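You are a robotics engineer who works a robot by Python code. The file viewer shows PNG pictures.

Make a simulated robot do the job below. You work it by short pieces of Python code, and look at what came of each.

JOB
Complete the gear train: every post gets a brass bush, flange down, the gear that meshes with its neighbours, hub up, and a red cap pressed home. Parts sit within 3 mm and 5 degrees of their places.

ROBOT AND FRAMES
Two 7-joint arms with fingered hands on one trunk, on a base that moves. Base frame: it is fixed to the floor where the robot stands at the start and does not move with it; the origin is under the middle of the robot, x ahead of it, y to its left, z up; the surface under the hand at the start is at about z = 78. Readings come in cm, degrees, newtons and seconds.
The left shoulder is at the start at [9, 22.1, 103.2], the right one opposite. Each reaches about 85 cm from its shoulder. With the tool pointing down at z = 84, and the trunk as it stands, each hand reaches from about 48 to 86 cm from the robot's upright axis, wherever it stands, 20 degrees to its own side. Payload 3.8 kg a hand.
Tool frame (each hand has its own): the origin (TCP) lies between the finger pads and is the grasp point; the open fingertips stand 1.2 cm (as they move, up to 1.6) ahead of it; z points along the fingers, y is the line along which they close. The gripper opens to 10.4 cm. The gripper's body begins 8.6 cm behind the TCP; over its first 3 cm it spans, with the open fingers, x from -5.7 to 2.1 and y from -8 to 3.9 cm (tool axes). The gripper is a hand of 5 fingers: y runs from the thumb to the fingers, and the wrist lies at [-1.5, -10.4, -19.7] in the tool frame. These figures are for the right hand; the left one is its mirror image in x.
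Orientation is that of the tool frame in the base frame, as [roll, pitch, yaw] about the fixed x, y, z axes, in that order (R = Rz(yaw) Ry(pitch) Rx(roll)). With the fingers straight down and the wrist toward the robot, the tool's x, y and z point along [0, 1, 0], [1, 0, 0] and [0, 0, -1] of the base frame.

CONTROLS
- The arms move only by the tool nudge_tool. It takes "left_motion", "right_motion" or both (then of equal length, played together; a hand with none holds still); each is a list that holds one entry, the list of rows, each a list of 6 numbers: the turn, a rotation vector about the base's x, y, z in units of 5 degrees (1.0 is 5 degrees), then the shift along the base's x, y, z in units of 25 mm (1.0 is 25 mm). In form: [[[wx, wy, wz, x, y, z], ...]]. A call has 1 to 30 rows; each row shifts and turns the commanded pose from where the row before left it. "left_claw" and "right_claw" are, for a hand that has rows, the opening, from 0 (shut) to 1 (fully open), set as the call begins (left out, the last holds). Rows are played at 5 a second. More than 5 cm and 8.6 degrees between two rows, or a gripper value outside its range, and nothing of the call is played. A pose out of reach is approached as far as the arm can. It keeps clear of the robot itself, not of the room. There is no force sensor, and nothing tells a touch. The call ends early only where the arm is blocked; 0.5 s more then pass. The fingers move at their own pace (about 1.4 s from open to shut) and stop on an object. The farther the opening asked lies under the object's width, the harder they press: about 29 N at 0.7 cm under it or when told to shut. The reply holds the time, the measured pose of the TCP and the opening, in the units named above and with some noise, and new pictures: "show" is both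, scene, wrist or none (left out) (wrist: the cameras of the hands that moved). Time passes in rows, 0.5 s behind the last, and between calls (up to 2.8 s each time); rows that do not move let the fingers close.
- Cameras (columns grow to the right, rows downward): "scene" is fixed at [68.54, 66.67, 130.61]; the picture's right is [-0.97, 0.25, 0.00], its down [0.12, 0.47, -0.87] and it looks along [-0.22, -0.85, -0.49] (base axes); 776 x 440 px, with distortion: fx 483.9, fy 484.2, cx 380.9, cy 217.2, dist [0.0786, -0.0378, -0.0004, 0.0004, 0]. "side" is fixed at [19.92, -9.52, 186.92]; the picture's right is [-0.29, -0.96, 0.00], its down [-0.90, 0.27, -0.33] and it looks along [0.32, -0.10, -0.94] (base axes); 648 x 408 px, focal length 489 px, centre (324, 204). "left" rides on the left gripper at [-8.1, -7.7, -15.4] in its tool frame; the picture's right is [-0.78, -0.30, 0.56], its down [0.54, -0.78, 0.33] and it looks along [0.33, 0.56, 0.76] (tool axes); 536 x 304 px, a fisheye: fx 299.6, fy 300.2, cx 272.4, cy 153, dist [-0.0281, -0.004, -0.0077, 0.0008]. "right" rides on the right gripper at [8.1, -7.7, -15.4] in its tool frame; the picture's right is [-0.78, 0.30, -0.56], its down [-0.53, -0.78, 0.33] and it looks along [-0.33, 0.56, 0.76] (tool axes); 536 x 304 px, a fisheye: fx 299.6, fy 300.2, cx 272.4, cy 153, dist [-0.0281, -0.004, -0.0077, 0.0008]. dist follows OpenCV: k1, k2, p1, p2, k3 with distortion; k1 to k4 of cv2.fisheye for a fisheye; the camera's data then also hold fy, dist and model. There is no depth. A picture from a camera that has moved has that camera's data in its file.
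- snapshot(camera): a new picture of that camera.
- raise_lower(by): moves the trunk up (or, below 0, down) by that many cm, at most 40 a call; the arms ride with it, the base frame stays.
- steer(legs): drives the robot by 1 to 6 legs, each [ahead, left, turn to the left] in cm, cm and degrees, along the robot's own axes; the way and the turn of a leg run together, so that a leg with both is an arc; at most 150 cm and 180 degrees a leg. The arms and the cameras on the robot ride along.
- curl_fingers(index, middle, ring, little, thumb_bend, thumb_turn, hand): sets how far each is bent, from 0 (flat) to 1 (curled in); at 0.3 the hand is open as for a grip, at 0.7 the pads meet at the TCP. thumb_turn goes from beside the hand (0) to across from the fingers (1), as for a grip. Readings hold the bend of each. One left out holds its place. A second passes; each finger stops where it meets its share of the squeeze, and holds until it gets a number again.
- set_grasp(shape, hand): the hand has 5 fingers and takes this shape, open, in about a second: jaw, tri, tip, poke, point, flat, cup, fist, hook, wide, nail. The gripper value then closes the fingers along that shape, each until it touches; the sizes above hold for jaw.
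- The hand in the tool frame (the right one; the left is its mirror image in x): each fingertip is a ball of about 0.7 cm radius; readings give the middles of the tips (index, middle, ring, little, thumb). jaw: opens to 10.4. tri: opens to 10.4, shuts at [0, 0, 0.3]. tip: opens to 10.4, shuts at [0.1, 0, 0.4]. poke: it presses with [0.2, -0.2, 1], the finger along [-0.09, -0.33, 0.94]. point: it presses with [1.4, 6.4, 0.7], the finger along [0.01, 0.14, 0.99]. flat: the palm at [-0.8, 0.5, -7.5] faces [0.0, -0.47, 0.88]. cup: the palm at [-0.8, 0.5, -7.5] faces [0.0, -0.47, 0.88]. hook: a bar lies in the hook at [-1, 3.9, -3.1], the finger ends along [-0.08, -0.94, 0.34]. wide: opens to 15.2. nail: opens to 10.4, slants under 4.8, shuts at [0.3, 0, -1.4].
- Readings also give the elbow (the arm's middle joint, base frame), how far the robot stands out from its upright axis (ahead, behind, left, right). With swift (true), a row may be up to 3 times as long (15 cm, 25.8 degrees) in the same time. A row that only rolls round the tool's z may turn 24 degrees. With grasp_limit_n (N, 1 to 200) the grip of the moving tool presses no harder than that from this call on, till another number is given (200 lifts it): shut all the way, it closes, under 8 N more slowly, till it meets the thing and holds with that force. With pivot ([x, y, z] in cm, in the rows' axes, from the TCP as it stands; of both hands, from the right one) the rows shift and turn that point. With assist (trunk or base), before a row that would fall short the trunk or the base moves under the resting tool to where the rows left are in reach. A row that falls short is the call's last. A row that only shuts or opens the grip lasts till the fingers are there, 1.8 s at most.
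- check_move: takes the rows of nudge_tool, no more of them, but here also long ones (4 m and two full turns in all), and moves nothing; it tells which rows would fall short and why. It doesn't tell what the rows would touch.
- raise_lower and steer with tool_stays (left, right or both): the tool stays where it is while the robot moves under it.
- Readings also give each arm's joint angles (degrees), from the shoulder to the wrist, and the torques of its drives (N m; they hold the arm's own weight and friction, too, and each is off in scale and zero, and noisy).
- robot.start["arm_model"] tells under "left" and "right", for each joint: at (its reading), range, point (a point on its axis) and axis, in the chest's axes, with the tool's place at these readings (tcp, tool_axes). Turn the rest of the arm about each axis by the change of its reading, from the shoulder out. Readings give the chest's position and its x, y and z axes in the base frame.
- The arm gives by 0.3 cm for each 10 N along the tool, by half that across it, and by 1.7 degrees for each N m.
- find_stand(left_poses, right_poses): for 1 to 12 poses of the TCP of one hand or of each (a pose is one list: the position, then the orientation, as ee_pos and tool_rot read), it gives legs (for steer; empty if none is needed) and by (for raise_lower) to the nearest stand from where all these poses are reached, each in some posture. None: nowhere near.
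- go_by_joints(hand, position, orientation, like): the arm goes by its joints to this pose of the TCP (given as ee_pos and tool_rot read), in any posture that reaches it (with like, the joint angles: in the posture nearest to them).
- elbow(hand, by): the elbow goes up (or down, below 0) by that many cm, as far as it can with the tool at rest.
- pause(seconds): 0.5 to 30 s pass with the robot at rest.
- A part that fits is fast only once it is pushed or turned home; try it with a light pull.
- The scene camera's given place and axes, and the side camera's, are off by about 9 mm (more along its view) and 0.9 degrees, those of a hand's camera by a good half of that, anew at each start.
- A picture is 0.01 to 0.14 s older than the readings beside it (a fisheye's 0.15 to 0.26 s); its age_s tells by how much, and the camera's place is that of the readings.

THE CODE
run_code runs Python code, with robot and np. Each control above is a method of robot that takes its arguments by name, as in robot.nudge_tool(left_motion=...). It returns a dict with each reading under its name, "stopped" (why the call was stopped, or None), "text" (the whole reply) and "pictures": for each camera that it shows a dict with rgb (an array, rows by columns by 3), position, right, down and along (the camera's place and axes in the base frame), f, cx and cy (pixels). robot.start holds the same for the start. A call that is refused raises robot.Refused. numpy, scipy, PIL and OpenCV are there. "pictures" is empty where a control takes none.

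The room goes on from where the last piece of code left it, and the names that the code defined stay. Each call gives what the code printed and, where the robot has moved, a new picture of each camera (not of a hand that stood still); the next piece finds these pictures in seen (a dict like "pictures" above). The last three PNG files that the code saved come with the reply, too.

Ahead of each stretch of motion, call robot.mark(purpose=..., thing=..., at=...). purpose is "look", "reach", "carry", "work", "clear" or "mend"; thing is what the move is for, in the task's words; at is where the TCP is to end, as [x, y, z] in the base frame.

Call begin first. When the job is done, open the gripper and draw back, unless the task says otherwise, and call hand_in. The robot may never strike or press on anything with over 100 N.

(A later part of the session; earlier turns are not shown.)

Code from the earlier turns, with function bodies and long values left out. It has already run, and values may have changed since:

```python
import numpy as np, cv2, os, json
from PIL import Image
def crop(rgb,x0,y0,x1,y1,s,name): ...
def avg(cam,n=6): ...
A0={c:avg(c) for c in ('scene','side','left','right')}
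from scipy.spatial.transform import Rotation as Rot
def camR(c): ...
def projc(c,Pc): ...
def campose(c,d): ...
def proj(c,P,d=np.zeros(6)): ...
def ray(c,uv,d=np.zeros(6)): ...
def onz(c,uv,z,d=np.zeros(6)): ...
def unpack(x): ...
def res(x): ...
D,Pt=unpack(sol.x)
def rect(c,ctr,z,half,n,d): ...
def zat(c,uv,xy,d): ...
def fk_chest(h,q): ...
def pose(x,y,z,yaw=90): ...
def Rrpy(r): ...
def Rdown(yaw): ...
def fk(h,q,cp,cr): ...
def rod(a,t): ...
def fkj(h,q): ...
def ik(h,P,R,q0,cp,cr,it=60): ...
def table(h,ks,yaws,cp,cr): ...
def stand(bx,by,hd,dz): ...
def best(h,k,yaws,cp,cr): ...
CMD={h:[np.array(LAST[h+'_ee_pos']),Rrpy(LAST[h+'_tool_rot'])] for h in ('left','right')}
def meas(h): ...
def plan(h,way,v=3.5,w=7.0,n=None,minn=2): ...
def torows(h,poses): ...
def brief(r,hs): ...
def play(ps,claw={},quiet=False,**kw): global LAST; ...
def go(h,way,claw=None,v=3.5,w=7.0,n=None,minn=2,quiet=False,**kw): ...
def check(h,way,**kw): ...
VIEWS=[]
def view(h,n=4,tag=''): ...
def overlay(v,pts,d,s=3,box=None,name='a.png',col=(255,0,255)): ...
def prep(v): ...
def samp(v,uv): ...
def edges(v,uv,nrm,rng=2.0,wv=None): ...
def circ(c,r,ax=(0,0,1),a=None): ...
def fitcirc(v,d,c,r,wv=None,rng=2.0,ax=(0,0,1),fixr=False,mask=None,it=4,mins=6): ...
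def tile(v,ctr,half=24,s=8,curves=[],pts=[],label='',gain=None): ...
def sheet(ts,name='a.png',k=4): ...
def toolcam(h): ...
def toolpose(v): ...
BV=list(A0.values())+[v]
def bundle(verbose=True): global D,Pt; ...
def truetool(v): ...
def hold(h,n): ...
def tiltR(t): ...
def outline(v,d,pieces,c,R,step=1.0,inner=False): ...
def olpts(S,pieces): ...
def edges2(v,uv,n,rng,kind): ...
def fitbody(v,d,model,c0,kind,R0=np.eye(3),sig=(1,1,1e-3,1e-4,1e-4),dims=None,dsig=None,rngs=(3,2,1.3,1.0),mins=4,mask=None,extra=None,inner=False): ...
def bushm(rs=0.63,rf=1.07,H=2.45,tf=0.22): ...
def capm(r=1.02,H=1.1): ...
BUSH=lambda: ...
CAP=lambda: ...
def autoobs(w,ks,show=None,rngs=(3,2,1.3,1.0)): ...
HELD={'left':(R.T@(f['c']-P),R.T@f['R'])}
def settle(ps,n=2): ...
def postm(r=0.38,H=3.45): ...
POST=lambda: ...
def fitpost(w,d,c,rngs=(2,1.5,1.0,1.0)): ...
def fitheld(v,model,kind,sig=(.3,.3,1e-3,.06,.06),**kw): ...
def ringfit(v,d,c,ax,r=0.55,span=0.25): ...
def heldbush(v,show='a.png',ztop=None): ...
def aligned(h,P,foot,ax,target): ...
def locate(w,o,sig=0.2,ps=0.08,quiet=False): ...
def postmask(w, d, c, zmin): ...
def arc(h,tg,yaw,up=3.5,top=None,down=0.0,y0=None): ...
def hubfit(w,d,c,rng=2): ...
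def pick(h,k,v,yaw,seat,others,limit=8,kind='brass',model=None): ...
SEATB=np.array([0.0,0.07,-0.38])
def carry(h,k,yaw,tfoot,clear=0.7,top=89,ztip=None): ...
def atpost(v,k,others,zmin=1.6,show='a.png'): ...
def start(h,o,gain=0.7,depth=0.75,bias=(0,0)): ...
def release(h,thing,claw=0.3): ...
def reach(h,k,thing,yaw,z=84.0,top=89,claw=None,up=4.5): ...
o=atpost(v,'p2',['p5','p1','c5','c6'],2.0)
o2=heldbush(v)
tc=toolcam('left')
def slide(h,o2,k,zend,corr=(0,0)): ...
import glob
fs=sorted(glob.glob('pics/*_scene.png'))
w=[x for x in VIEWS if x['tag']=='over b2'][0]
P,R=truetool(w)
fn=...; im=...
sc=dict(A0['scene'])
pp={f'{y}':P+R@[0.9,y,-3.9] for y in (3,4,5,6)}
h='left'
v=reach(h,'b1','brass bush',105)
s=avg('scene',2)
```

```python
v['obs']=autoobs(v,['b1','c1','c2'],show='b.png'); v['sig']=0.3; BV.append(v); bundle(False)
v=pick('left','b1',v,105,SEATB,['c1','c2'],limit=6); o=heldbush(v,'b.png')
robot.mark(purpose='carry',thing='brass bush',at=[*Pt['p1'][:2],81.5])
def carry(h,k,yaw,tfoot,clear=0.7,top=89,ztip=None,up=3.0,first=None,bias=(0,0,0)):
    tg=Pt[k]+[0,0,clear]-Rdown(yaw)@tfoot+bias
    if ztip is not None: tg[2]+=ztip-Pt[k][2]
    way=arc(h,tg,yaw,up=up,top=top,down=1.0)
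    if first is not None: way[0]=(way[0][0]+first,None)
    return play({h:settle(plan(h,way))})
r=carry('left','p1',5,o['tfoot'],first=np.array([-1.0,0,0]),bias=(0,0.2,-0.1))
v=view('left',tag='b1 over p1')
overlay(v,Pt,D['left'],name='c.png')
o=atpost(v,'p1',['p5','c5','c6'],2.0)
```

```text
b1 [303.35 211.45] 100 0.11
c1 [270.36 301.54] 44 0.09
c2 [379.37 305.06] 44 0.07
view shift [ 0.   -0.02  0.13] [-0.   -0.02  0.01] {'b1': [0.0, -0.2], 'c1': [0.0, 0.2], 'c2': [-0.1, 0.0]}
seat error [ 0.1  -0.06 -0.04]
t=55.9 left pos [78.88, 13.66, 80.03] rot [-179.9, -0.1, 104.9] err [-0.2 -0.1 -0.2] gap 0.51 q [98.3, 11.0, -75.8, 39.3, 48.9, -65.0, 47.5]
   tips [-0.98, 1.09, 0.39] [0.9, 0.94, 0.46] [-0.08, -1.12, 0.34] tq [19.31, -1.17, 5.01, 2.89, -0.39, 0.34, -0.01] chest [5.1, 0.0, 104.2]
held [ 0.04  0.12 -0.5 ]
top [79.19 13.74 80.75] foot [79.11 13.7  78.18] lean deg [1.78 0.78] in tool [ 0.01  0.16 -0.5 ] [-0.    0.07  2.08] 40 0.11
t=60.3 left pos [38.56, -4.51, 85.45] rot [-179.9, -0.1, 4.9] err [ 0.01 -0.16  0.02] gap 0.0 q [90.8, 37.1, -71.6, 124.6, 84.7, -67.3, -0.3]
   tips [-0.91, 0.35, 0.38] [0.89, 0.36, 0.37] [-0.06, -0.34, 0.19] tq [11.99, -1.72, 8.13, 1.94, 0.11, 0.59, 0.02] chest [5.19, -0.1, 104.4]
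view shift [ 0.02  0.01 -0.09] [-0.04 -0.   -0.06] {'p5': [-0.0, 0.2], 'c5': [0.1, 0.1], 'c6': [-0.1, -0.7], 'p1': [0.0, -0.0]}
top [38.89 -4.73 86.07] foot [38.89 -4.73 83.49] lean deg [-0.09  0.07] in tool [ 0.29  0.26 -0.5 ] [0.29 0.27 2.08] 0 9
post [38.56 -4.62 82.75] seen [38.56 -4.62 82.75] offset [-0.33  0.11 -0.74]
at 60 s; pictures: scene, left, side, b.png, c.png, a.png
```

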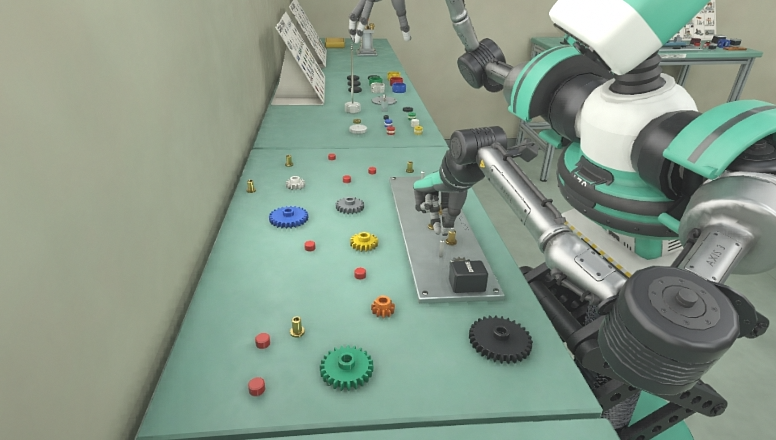

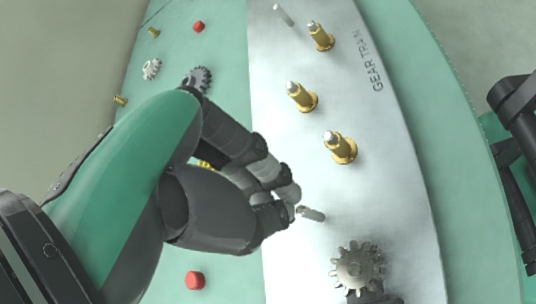

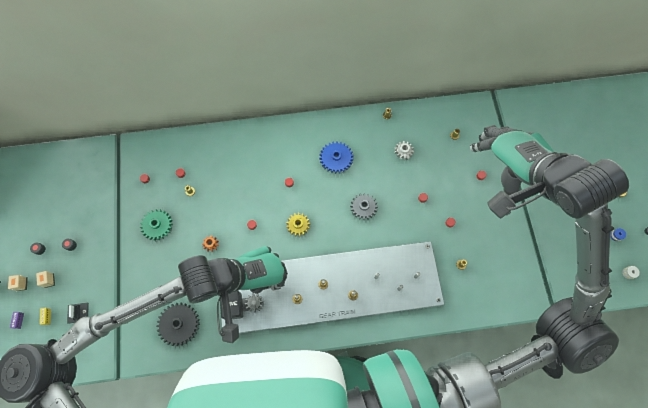

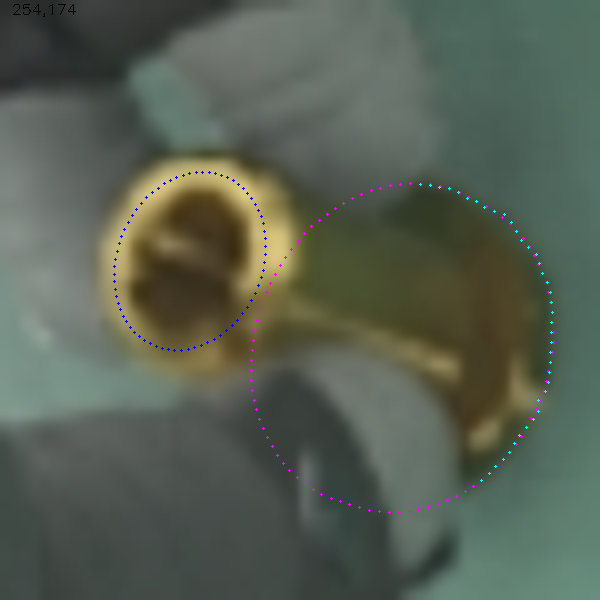

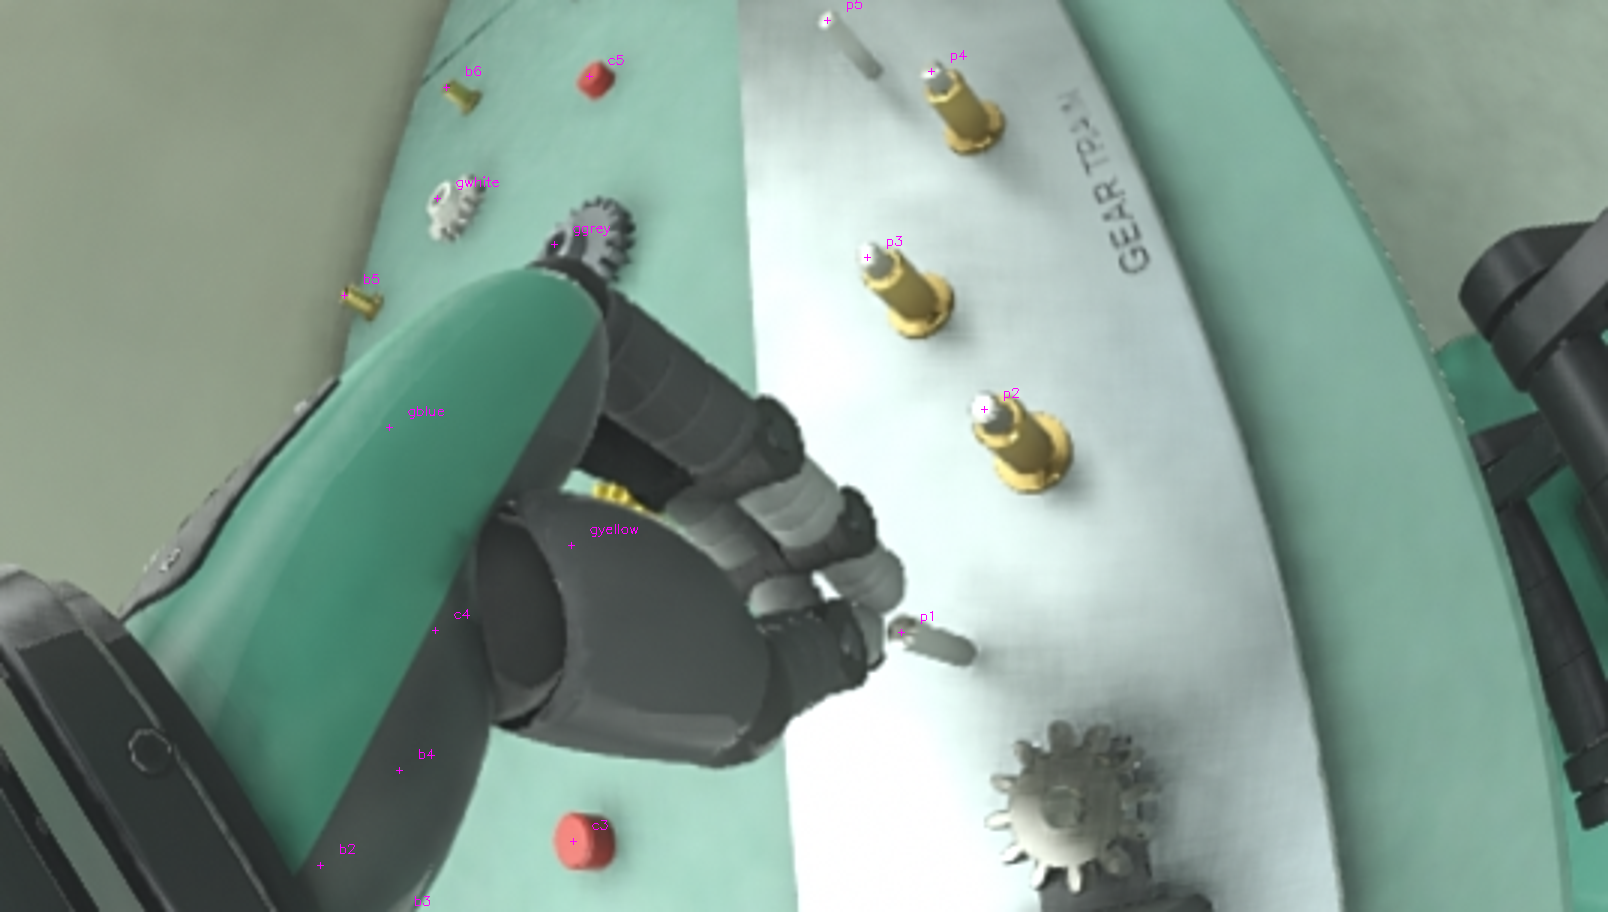

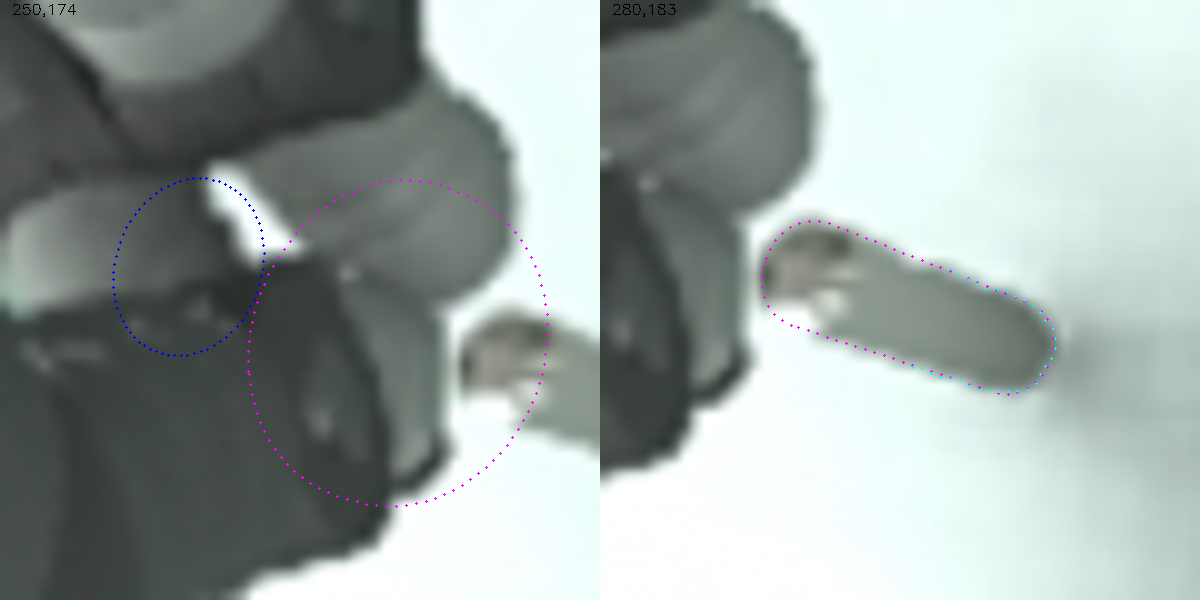

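```python
VDRV=v
def bushonpost(w,d,k): return fitbody(w,d,BUSH,Pt[k]-[0,0,3.45-2.58],'brass',rngs=(3,2,1.3,1))
v['obs']={k:u for k,u in v['obs'].items() if k!='c6'}; v['obs']['p1']=fitpost(v,v['d'],Pt['p1'])['uv']; v['obs'].update(autoobs(v,['c3','b5'],rngs=(2,1.5,1)))
for k in ('p2','p3','p4'):
    f=bushonpost(v,v['d'],k); print(k,f['c'],Pt[k])
sc=avg('scene',3); sd=avg('side',3)
a=fitbody(sc,D['scene'],BUSH,onz(sc,(296.5,319),Pt['b1'][2],D['scene']),'brass'); b=fitbody(sd,D['side'],BUSH,onz(sd,(188.5,188.5),Pt['b1'][2],D['side']),'brass')
print(a['c'],b['c'])
Pt['b8']=(a['c']+b['c'])/2
chk={}
for k,u in dict(c1=None,c2=None).items(): print(k,Pt[k],fitbody(sc,D['scene'],CAP,Pt[k],'red')['c'])
sheet([tile(sc,a['uv'],half=24,s=8,curves=[a['curve']]),tile(sd,b['uv'],half=24,s=8,curves=[b['curve']])],'b.png')
h='left'
robot.mark(purpose='mend',thing='brass bush',at=[*Pt['b8'][:2].round(1),80.4])
play({h:settle(plan(h,arc(h,[*Pt['b8'][:2],84],50,up=1.0,top=88)))},{h:0.3})
v=view(h,tag='over b8'); overlay(v,Pt,D['left'])
```

```text
p2 [34.85 -8.83 81.88] [34.84 -8.83 82.75]
p3 [ 36.28 -15.21  81.88] [ 36.3  -15.14  82.75]
p4 [ 32.07 -20.77  81.88] [ 32.06 -20.67  82.75]
[66.67  8.56 80.75] [66.69  8.59 80.75]
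c1 [72.87 18.1  79.34] [72.88 18.07 79.34]
c2 [71.79  9.65 79.34] [71.8   9.65 79.34]
t=63.2 left pos [66.55, 8.52, 83.97] rot [180.0, 0.1, 50.1] err [-0.13 -0.06 -0.03] gap 3.0 q [93.5, 35.0, -70.4, 81.7, 75.1, -63.3, 4.3]
   tips [-0.92, 2.29, 0.42] [0.88, 2.27, 0.4] [-0.01, -2.32, 0.31] tq [16.32, -0.41, 8.42, 3.06, -0.09, 0.73, 0.03] chest [5.21, -0.1, 104.36]
at 63 s; pictures: scene, left, side, b.png, a.png
```

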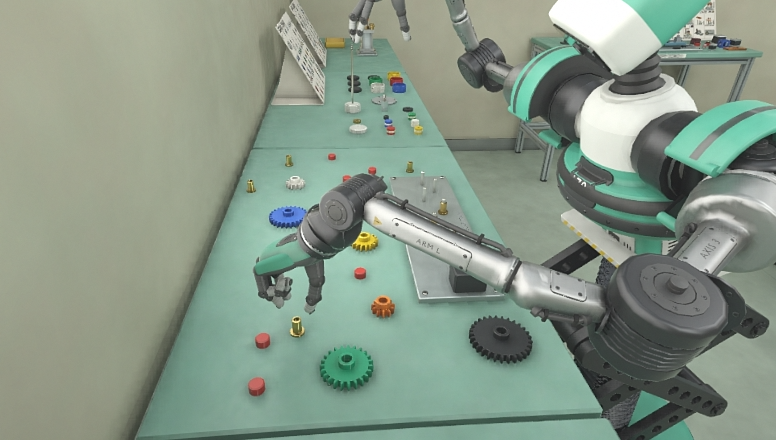

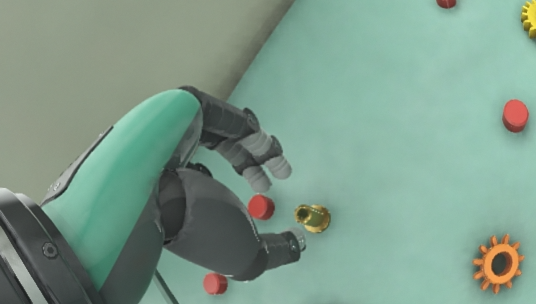

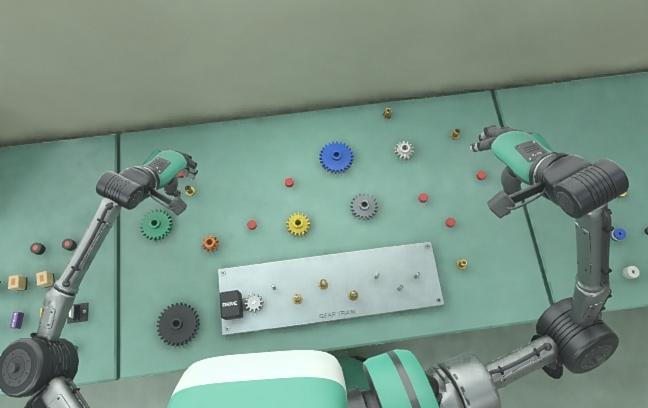

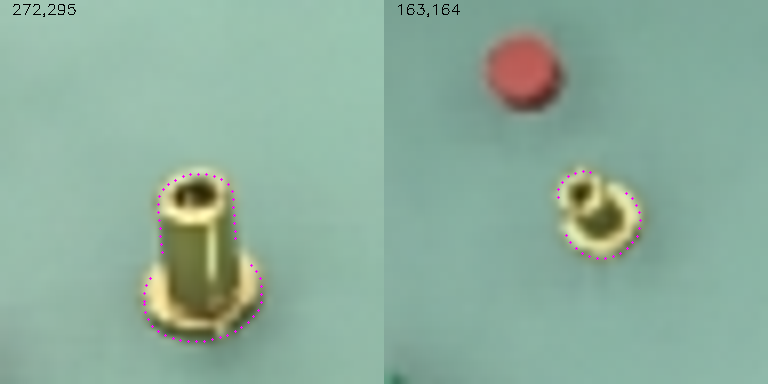

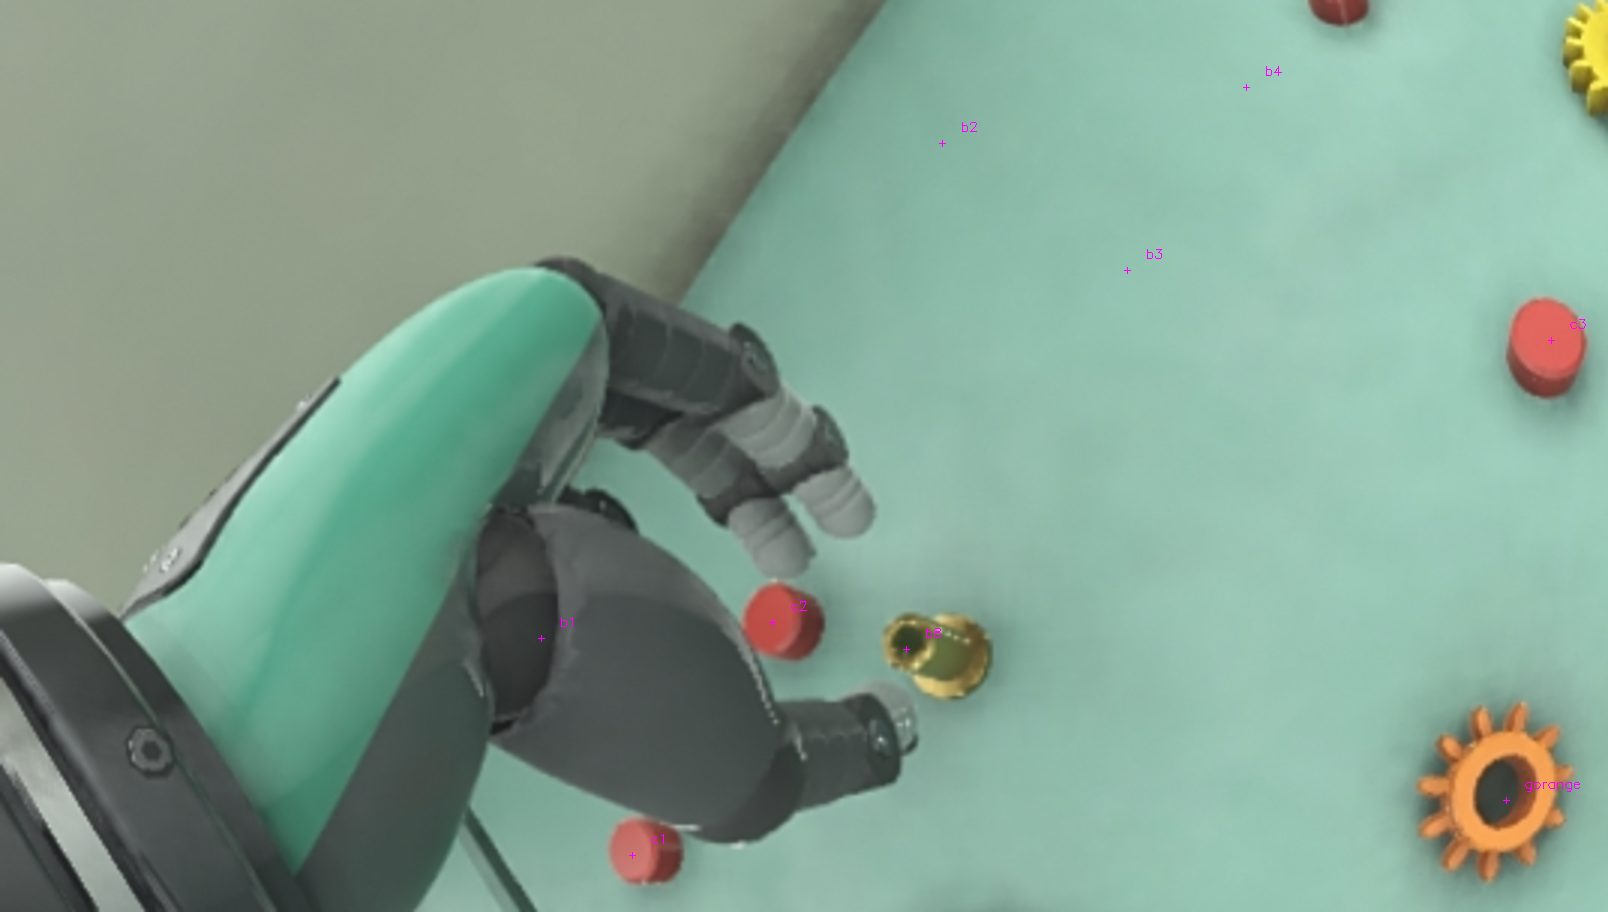

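```python
BV.append(VDRV)
v['obs']=autoobs(v,['b8','c1','c2','c3'],rngs=(3,2,1.3,1)); v['obs']['gorange']=fitcirc(v,D['left'],Pt['gorange'],0.73,rng=3)['uv']; v['sig']=0.2; BV.append(v); bundle(False)
def pick(h,k,v,yaw,seat,others,limit=12,claw=0.025,rows=5,fit=None):
    P,R=truetool(v); c=onz(v,v['obs'][k],Pt[k][2],v['d'])
    Rt=Rdown(yaw) if np.isscalar(yaw) else yaw
    p=CMD[h][0]+(c-Rt@seat-P)
    r=play({h:settle(plan(h,[(p,Rt)],v=1.8),1)},quiet=True)
    w=view(h,tag='at '+k); ob=autoobs(w,[k]+others); locate(w,ob)
    P,R=truetool(w); c=onz(w,ob[k],Pt[k][2],w['d']); e=R.T@(c-P)-seat; print('seat error',e)
    if np.abs(e).max()>0.6: raise Exception('too far off')
    p=CMD[h][0]+R@e
    r=play({h:[(p,CMD[h][1])]*rows},{h:claw},grasp_limit_n=limit)
    w=view(h,tag=k+' held'); locate(w,autoobs(w,others),quiet=True)
    P,R=truetool(w); HELD[h]=(R.T@(Pt[k]-P),R.T); print('held',HELD[h][0])
    return w
v=pick('left','b8',v,50,SEATB,['c3','c1']); o=heldbush(v,None)
h='left'; p,R=CMD[h]
r=play({h:[(p+[0,0,z],R) for z in (0.3,0.9,1.6,2.0,2.0)]})
w=view(h,tag='b8 lifted'); w['d']=D[h]; o1=heldbush(w,None); sheet([o['tile'],o1['tile']])
```

```text
view shift [-0.01  0.03  0.1 ] [-0.02 -0.01 -0.05] {'b8': [-0.0, -0.0], 'c3': [0.0, -0.0], 'c1': [0.0, 0.0]}
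seat error [-0.14 -0.05  0.11]
t=66.0 left pos [66.58, 8.59, 80.04] rot [179.9, 0.1, 50.1] err [ 0.01 -0.03 -0.18] gap 0.8 q [90.5, 35.5, -72.5, 81.4, 73.7, -58.9, 3.8]
   tips [-0.89, 1.17, 0.46] [0.94, 1.05, 0.37] [-0.15, -0.84, 0.13] tq [16.29, -0.78, 8.8, 2.95, 0.06, 0.75, -0.02] chest [5.18, -0.1, 104.43]
held [-0.05  0.11 -0.53]
top [66.56  8.52 80.83] foot [66.62  8.54 78.25] lean deg [-1.25 -0.34] in tool [-0.05  0.02 -0.53] [0.   0.04 2.05] 44 0.12
t=67.3 left pos [66.56, 8.56, 82.18] rot [179.9, 0.1, 50.1] err [-0.01 -0.06 -0.04] gap 0.74 q [92.0, 35.4, -71.4, 81.6, 74.6, -61.1, 3.9]
   tips [-0.89, 1.17, 0.46] [0.94, 1.05, 0.37] [-0.06, -0.96, 0.31] tq [17.21, -0.26, 9.46, 3.25, 0.08, 0.59, 0.05] chest [5.18, -0.1, 104.43]
top [66.74  8.27 82.84] foot [66.66  8.33 80.26] lean deg [ 1.82 -1.33] in tool [-0.06  0.29 -0.53] [-0.07  0.18  2.05] 46 0.15
at 67 s; pictures: scene, left, side, a.png
```

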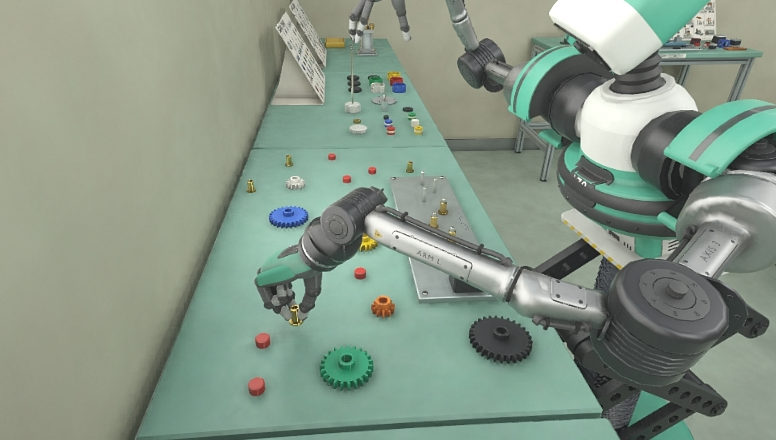

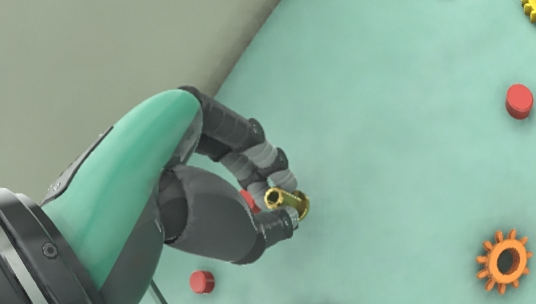

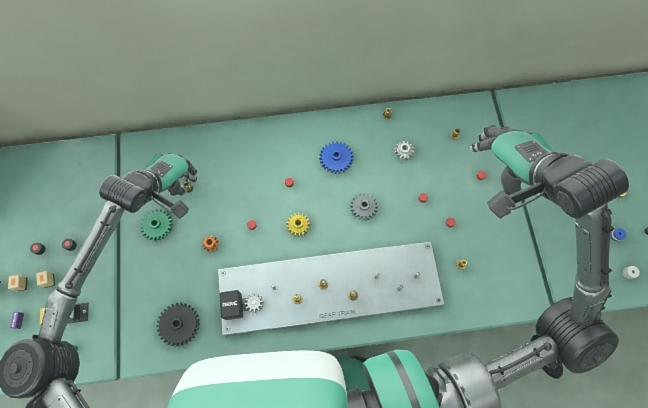

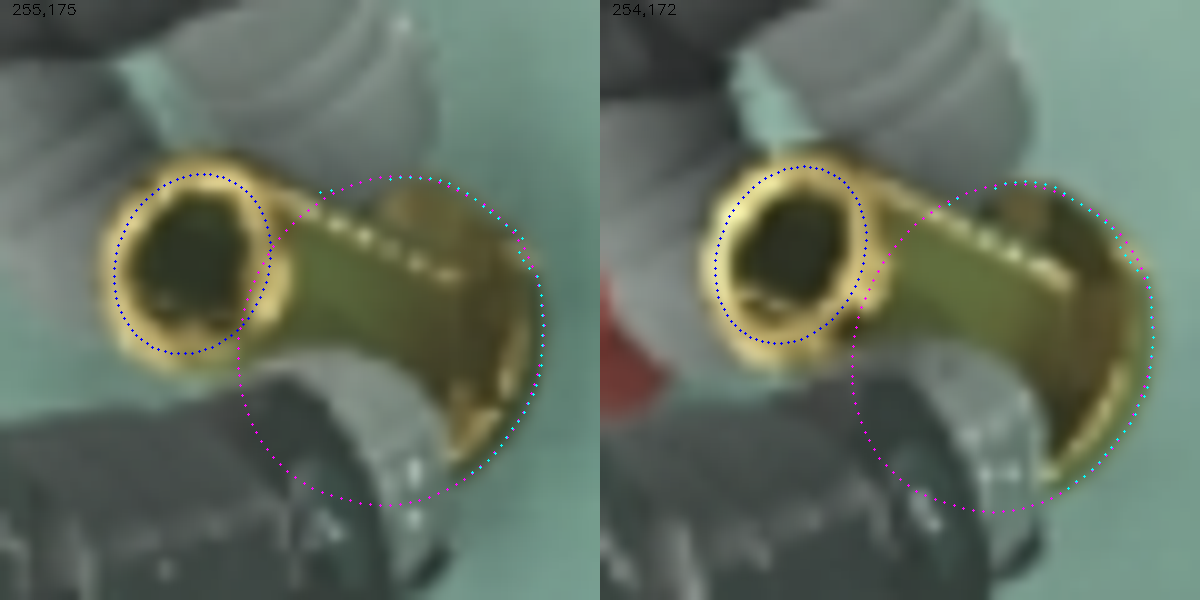

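```python
HELD['left']=(o1['ttop'],np.diag([1.,-1,-1]))
robot.mark(purpose='carry',thing='brass bush',at=[*Pt['p1'][:2].round(1),81.5])
r=carry('left','p1',5,o1['tfoot'],up=1.5,top=88,bias=(0,0.15,0))
v=view('left',tag='b8 over p1')
o=atpost(v,'p1',['p5','c5','c3'],2.0)
```

```text
t=70.4 left pos [38.42, -4.42, 85.49] rot [180.0, 0.0, 4.9] err [-0.17 -0.14 -0.09] gap 0.55 q [90.8, 37.4, -71.4, 124.9, 84.9, -67.3, -0.2]
   tips [-0.84, 1.31, 0.41] [1.0, 0.72, 0.34] [-0.06, -0.96, 0.31] tq [11.71, -1.34, 8.48, 1.69, 0.16, 0.7, -0.04] chest [5.2, -0.1, 104.36]
view shift [ 0.05 -0.1  -0.1 ] [ 0.   -0.01 -0.06] {'p5': [-0.1, 0.0], 'c5': [0.0, 0.1], 'c3': [0.0, -0.1], 'p1': [0.0, 0.0]}
top [38.4  -4.76 86.22] foot [38.4  -4.67 83.65] lean deg [-0.02 -2.17] in tool [-0.09  0.33 -0.53] [-0.09  0.23  2.05] 49 0.11
post [38.54 -4.62 82.83] seen [38.54 -4.62 82.83] offset [ 0.14  0.04 -0.82]
at 70 s; pictures: scene, left, side, a.png
```

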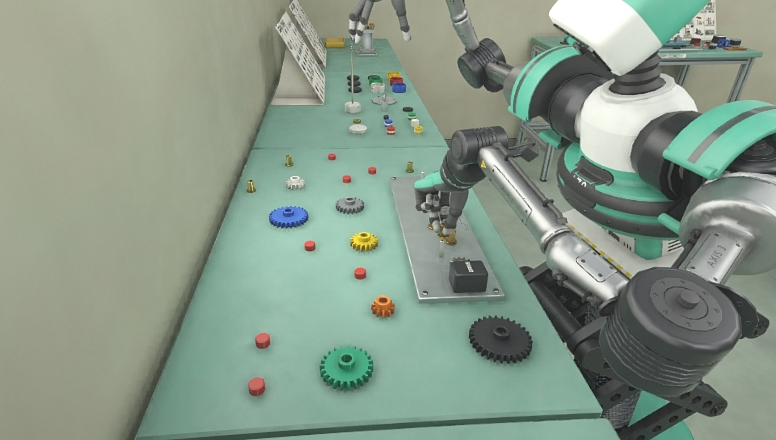

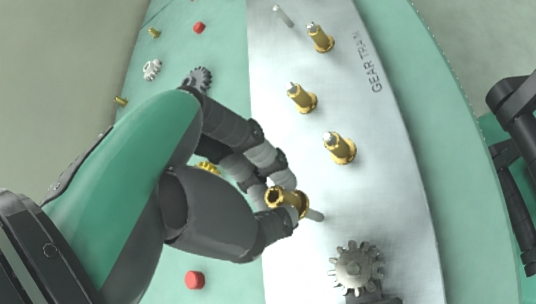

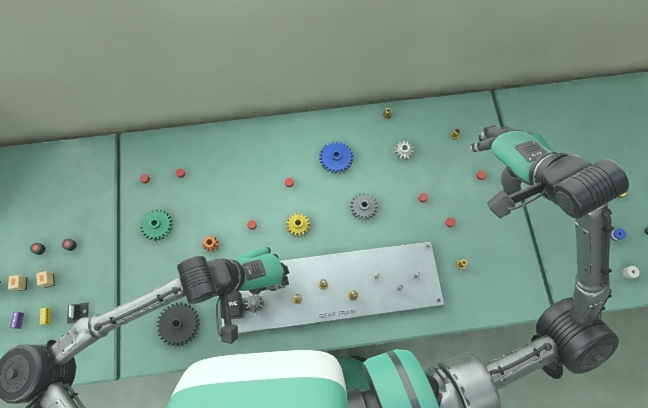

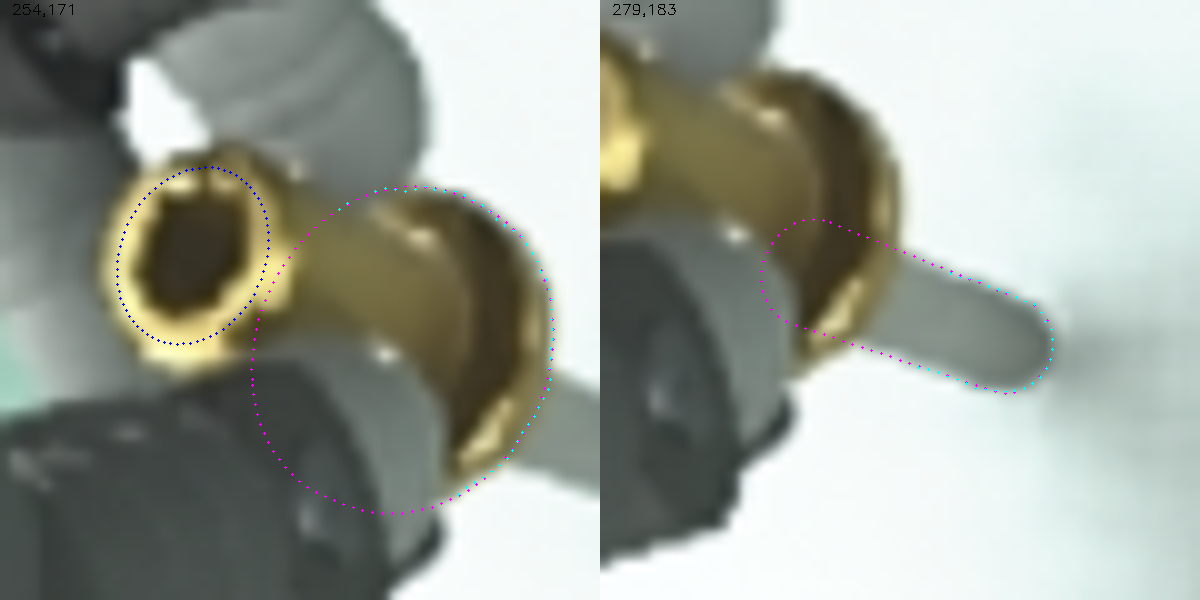

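```python
r=start('left',o,gain=0.6,bias=(-0.03,-0.02))
v=view('left',tag='b8 entering'); locate(v,autoobs(v,['p5','c5','c3'],rngs=(2,1.5,1))); o2=heldbush(v); print(Pt['p1'])
```

```text
t=72.1 left pos [38.64, -4.16, 84.01] rot [179.0, 0.4, 5.0] err [-0.07  0.05  0.01] gap 0.62 q [88.4, 38.5, -72.2, 124.9, 83.5, -65.2, -1.8]
   tips [-0.86, 1.23, 0.52] [1.0, 0.72, 0.34] [-0.03, -0.88, 0.3] tq [11.75, -0.45, 8.28, 2.08, -0.06, 0.66, -0.07] chest [5.2, -0.11, 104.36]
view shift [ 0.06 -0.08  0.03] [-0.01 -0.01  0.06] {'p5': [-0.0, -0.0], 'c5': [0.0, 0.1], 'c3': [-0.0, -0.1]}
top [38.71 -4.61 84.8 ] foot [38.59 -4.62 82.23] lean deg [2.65 0.37] in tool [ 0.    0.27 -0.53] [-0.1   0.23  2.05] 38 0.09
[38.54 -4.62 82.83]
at 72 s; pictures: scene, left, side, a.png
```

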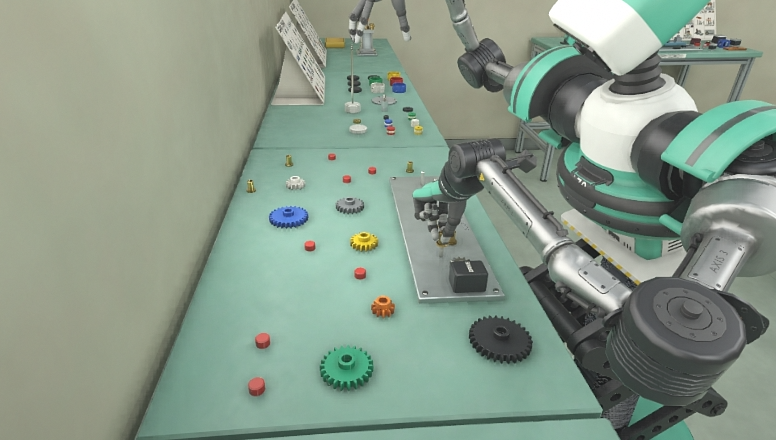

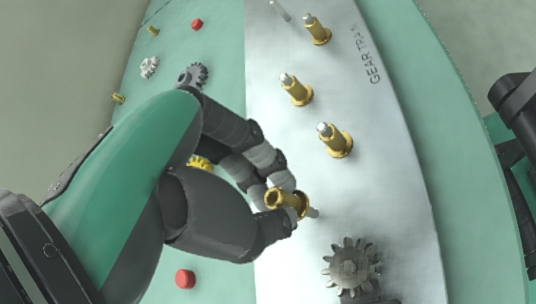

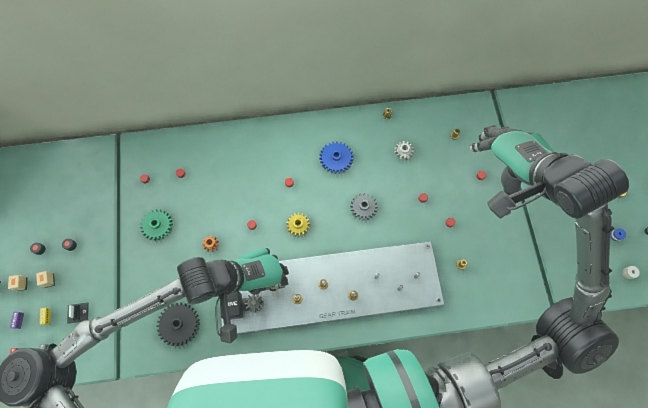

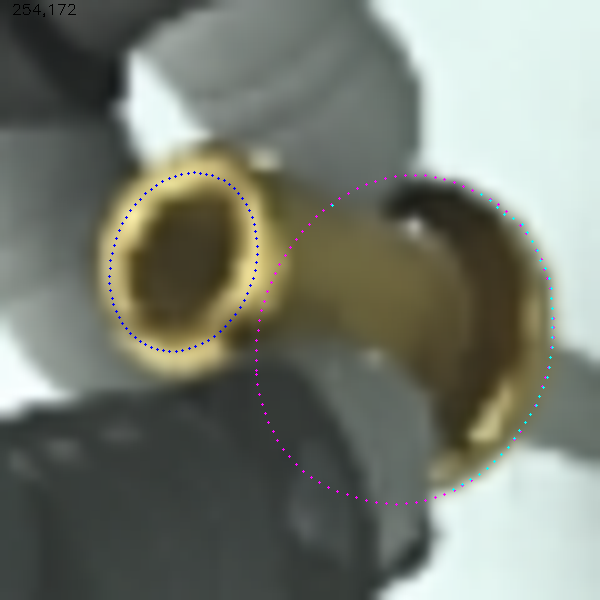

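```python
r=slide('left',o2,'p1',Pt['p1'][2]-3.45,(-0.08,0))
def row(h,ks,yaws,cp,cr): return {k:best(h,k,yaws,cp,cr) for k in ks}
for bx,by,hd in [(-8,-6,0),(-10,-8,0),(-10,-6,-9),(-8,-6,-9),(-12,-8,-5)]:
    cp,cr=stand(bx,by,hd,0)
    print(bx,by,hd,'R',row('right',['p2','p5','p6','p7','b7'],[140,160,175],cp,cr),row('right',['b6','c7','gwhite','gblue'],[60,80,100],cp,cr))
    print('         L',row('left',['p1','p2','p3','p4','p6','gblack'],[-10,10,30],cp,cr),row('left',['c1','c2','ggreen'],[80,100],cp,cr))
```

```text
t=74.0 left pos [38.66, -4.35, 81.32] rot [178.7, 0.2, 5.0] err [ 0.03 -0.14  0.17] gap 0.52 q [85.4, 39.2, -74.3, 125.1, 79.6, -62.6, -2.7]
   tips [-1.02, 1.15, 0.37] [0.96, 0.91, 0.37] [-0.03, -0.88, 0.3] tq [9.88, -0.92, 6.13, 3.18, 0.32, 0.05, 0.03] chest [5.2, -0.11, 104.36]
-8 -6 0 R {'p2': (22, 175), 'p5': (21, 175), 'p6': (16, 175), 'p7': (23, 175), 'b7': (26, 160)} {'b6': (50, 80), 'c7': (53, 80), 'gwhite': (47, 100), 'gblue': (45, 100)}
         L {'p1': (30, -10), 'p2': (32, -10), 'p3': (34, 10), 'p4': (33, 10), 'p6': (18, 10), 'gblack': (27, 10)} {'c1': (28, 100), 'c2': (33, 80), 'ggreen': (43, 80)}
-10 -8 0 R {'p2': (27, 175), 'p5': (24, 175), 'p6': (18, 175), 'p7': (25, 175), 'b7': (29, 160)} {'b6': (47, 80), 'c7': (50, 80), 'gwhite': (47, 100), 'gblue': (46, 100)}
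         L {'p1': (32, 10), 'p2': (31, -10), 'p3': (36, 10), 'p4': (35, -10), 'p6': (22, 10), 'gblack': (32, 10)} {'c1': (-99, None), 'c2': (8, 100), 'ggreen': (44, 80)}
-10 -6 -9 R {'p2': (33, 175), 'p5': (28, 175), 'p6': (26, 175), 'p7': (27, 160), 'b7': (33, 140)} {'b6': (25, 60), 'c7': (47, 80), 'gwhite': (47, 80), 'gblue': (34, 100)}
         L {'p1': (30, -10), 'p2': (28, -10), 'p3': (33, -10), 'p4': (35, -10), 'p6': (29, 10), 'gblack': (29, -10)} {'c1': (39, 100), 'c2': (45, 100), 'ggreen': (44, 80)}
-8 -6 -9 R {'p2': (30, 175), 'p5': (28, 175), 'p6': (22, 175), 'p7': (26, 175), 'b7': (32, 160)} {'b6': (41, 60), 'c7': (47, 80), 'gwhite': (48, 100), 'gblue': (39, 100)}
         L {'p1': (29, -10), 'p2': (23, -10), 'p3': (33, -10), 'p4': (32, -10), 'p6': (29, 10), 'gblack': (29, -10)} {'c1': (46, 100), 'c2': (48, 80), 'ggreen': (43, 80)}
-12 -8 -5 R {'p2': (34, 175), 'p5': (29, 175), 'p6': (26, 175), 'p7': (27, 175), 'b7': (32, 160)} {'b6': (28, 60), 'c7': (47, 80), 'gwhite': (47, 80), 'gblue': (35, 100)}
         L {'p1': (32, 10), 'p2': (31, -10), 'p3': (35, 10), 'p4': (35, -10), 'p6': (27, 10), 'gblack': (34, 10)} {'c1': (-99, None), 'c2': (10, 100), 'ggreen': (45, 80)}
at 74 s; pictures: scene, left, side
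```

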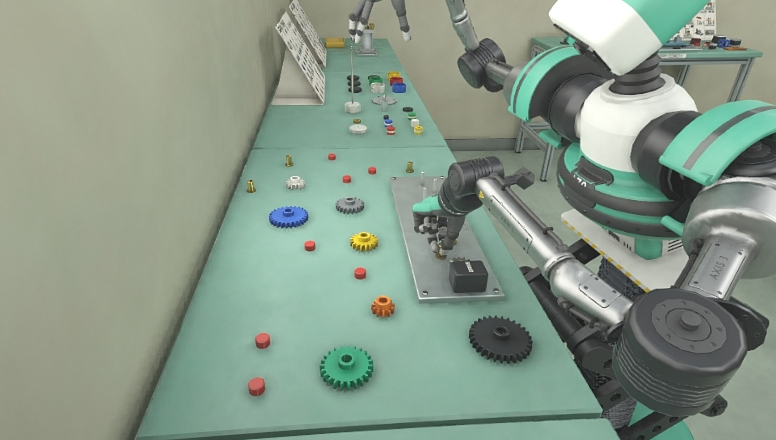

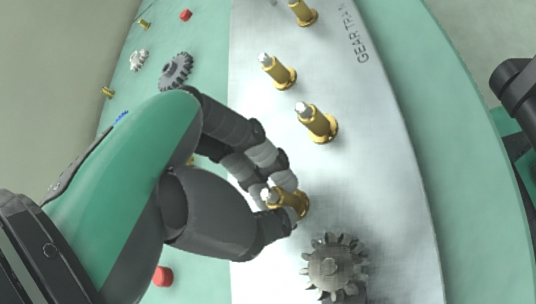

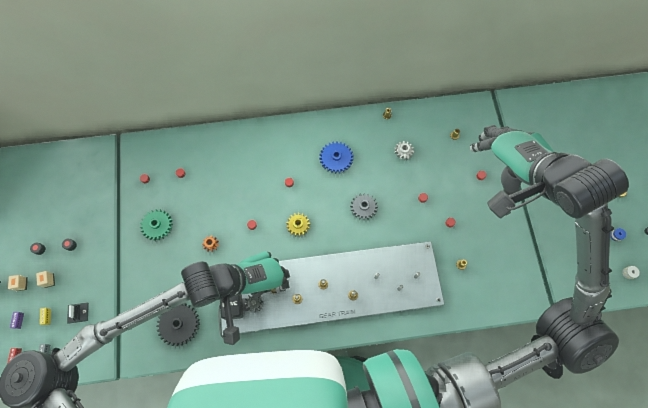

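```python
from scipy.ndimage import gaussian_filter
def wallimg(w,u,v0,v1,z0,z1,res=0.15):
    vv=np.arange(v1,v0,-res); zz=np.arange(z1,z0,-res); V,Z=np.meshgrid(vv,zz)
    X=np.stack([u*0.987+V*0.16,-u*0.16+V*0.987,Z],-1); uv=proj(w,X,w.get('d',D[w['hand']])).astype(np.float32)
    g=w['rgb'].astype(np.float32).mean(2); im=cv2.remap(g,uv[...,0],uv[...,1],cv2.INTER_LINEAR,borderValue=np.nan)
    ok=np.isfinite(im)
    if w['hand']=='left': ok&=~((uv[...,1]>78)&(uv[...,0]<305)&(uv[...,1]>78+(170-uv[...,0])*0.55))
    im=np.where(ok,im,0); f=lambda s:gaussian_filter(im,s)/(gaussian_filter(ok*1.,s)+1e-6)
    return np.where(ok,f(2)-f(10),np.nan)
byt={w['tag']:w for w in VIEWS}
for a,b in [('over b2','over b4'),('over b3','over b2'),('over b8','over b3'),('over b8','over b1')]:
    out=[]
    for u in np.arange(81,89,0.75):
        A=wallimg(byt[a],u,-20,45,82,100); B=wallimg(byt[b],u,-20,45,82,100); m=np.isfinite(A+B); A=np.clip(A[m],-1,1); B=np.clip(B[m],-1,1)
        out.append(round(float(np.corrcoef(A,B)[0,1]),2))
    print(a,b,m.sum(),out)
print(np.arange(81,89,0.75))
ims=[np.nan_to_num(wallimg(byt[a],83,-20,60,80,105)) for a in ('over b2','over b4','over b3','over b8','at b3','over b1')]
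Image.fromarray(np.clip(128+60*np.vstack([np.hstack(ims[:2]),np.hstack(ims[2:4]),np.hstack(ims[4:])]),0,255).astype(np.uint8)).save('a.png')
```

```text
over b2 over b4 6504 [0.47, 0.44, 0.38, 0.36, 0.35, 0.35, 0.34, 0.35, 0.36, 0.36, 0.36]
over b3 over b2 10931 [0.54, 0.51, 0.44, 0.37, 0.41, 0.46, 0.49, 0.5, 0.5, 0.49, 0.49]
over b8 over b3 7270 [0.07, 0.12, 0.26, 0.36, 0.39, 0.37, 0.33, 0.27, 0.21, 0.15, 0.11]
over b8 over b1 750 [0.53, 0.47, 0.43, 0.34, 0.19, 0.13, 0.03, -0.01, -0.08, -0.31, -0.29]
[81.   81.75 82.5  83.25 84.   84.75 85.5  86.25 87.   87.75 88.5 ]
at 74 s; pictures: a.png
```

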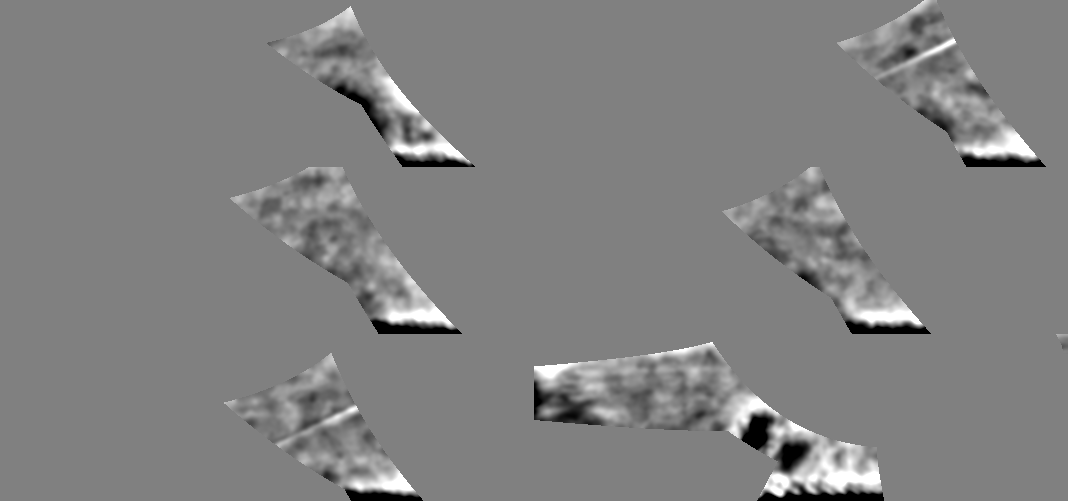

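```python
NW=np.array([0.987,-0.16,0]); TW=np.array([0.16,0.987,0])
RB5=Rot.from_rotvec(-np.radians(13)*TW).as_matrix()@Rdown(41); print(RB5[:,2])
hov=np.r_[Pt['b5'][:2],84.5]-1.5*NW
print(check('right',[(hov,RB5),(np.r_[Pt['b5'][:2],80.4],RB5)]))
release('left','brass bush',0.4)
robot.mark(purpose='reach',thing='brass bush',at=[*Pt['b5'][:2].round(1),80.4])
LAST=robot.set_grasp(shape='tri',hand='right')
CMD['right']=list(meas('right'))
pr=plan('right',[(hov+[-5,0,6],Rot.from_rotvec(-np.radians(11)*TW).as_matrix()@Rdown(49)),(hov,RB5)])
pl=plan('left',arc('left',[60,22,92],50,up=4.5,top=91),n=len(pr))
r=play({'left':settle(pl),'right':settle(pr)},{'right':0.24})
v=view('right',tag='over b5')
P,R=toolpose(v); tp={f't{i}':P+R@v['tips'][i] for i in (0,1,4)}
overlay(v,{**Pt,**tp},D['right'])
```

```text
[ 0.22 -0.04 -0.97]
every row is in reach
right fingertips at the last pose, as now bent (base frame): [[76.5, -46.8, 81.2], [75.3, -48.0, 80.9], [73.9, -49.1, 81.0], [72.3, -49.9, 82.6], [68.5, -38.4, 79.2]]
t=80.7 left pos [59.91, 21.88, 91.78] rot [-179.6, 0.0, 49.9] err [-0.09 -0.12 -0.22] gap 4.36 q [95.9, 59.4, -63.1, 97.6, 89.2, -71.9, -3.7]
   tips [-0.89, 2.77, 0.44] [0.94, 2.71, 0.43] [-0.01, -2.85, 0.3] tq [13.24, 0.36, 9.13, 1.78, 0.11, 0.65, -0.03] chest [5.28, -0.02, 104.34]
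t=80.7 right pos [70.63, -42.49, 84.58] rot [170.2, -8.0, 41.5] err [-0.14  0.17  0.08] gap 2.6 q [-38.5, 135.9, 32.0, 80.5, 68.7, -50.3, 98.5]
   tips [0.77, 1.98, 0.38] [-0.89, 2.03, 0.42] [-0.05, -2.08, 0.35] tq [17.71, 4.63, 7.47, -4.77, -0.43, 0.22, -0.06] chest [5.28, -0.02, 104.34]
at 81 s; pictures: scene, right, left, side, a.png
```

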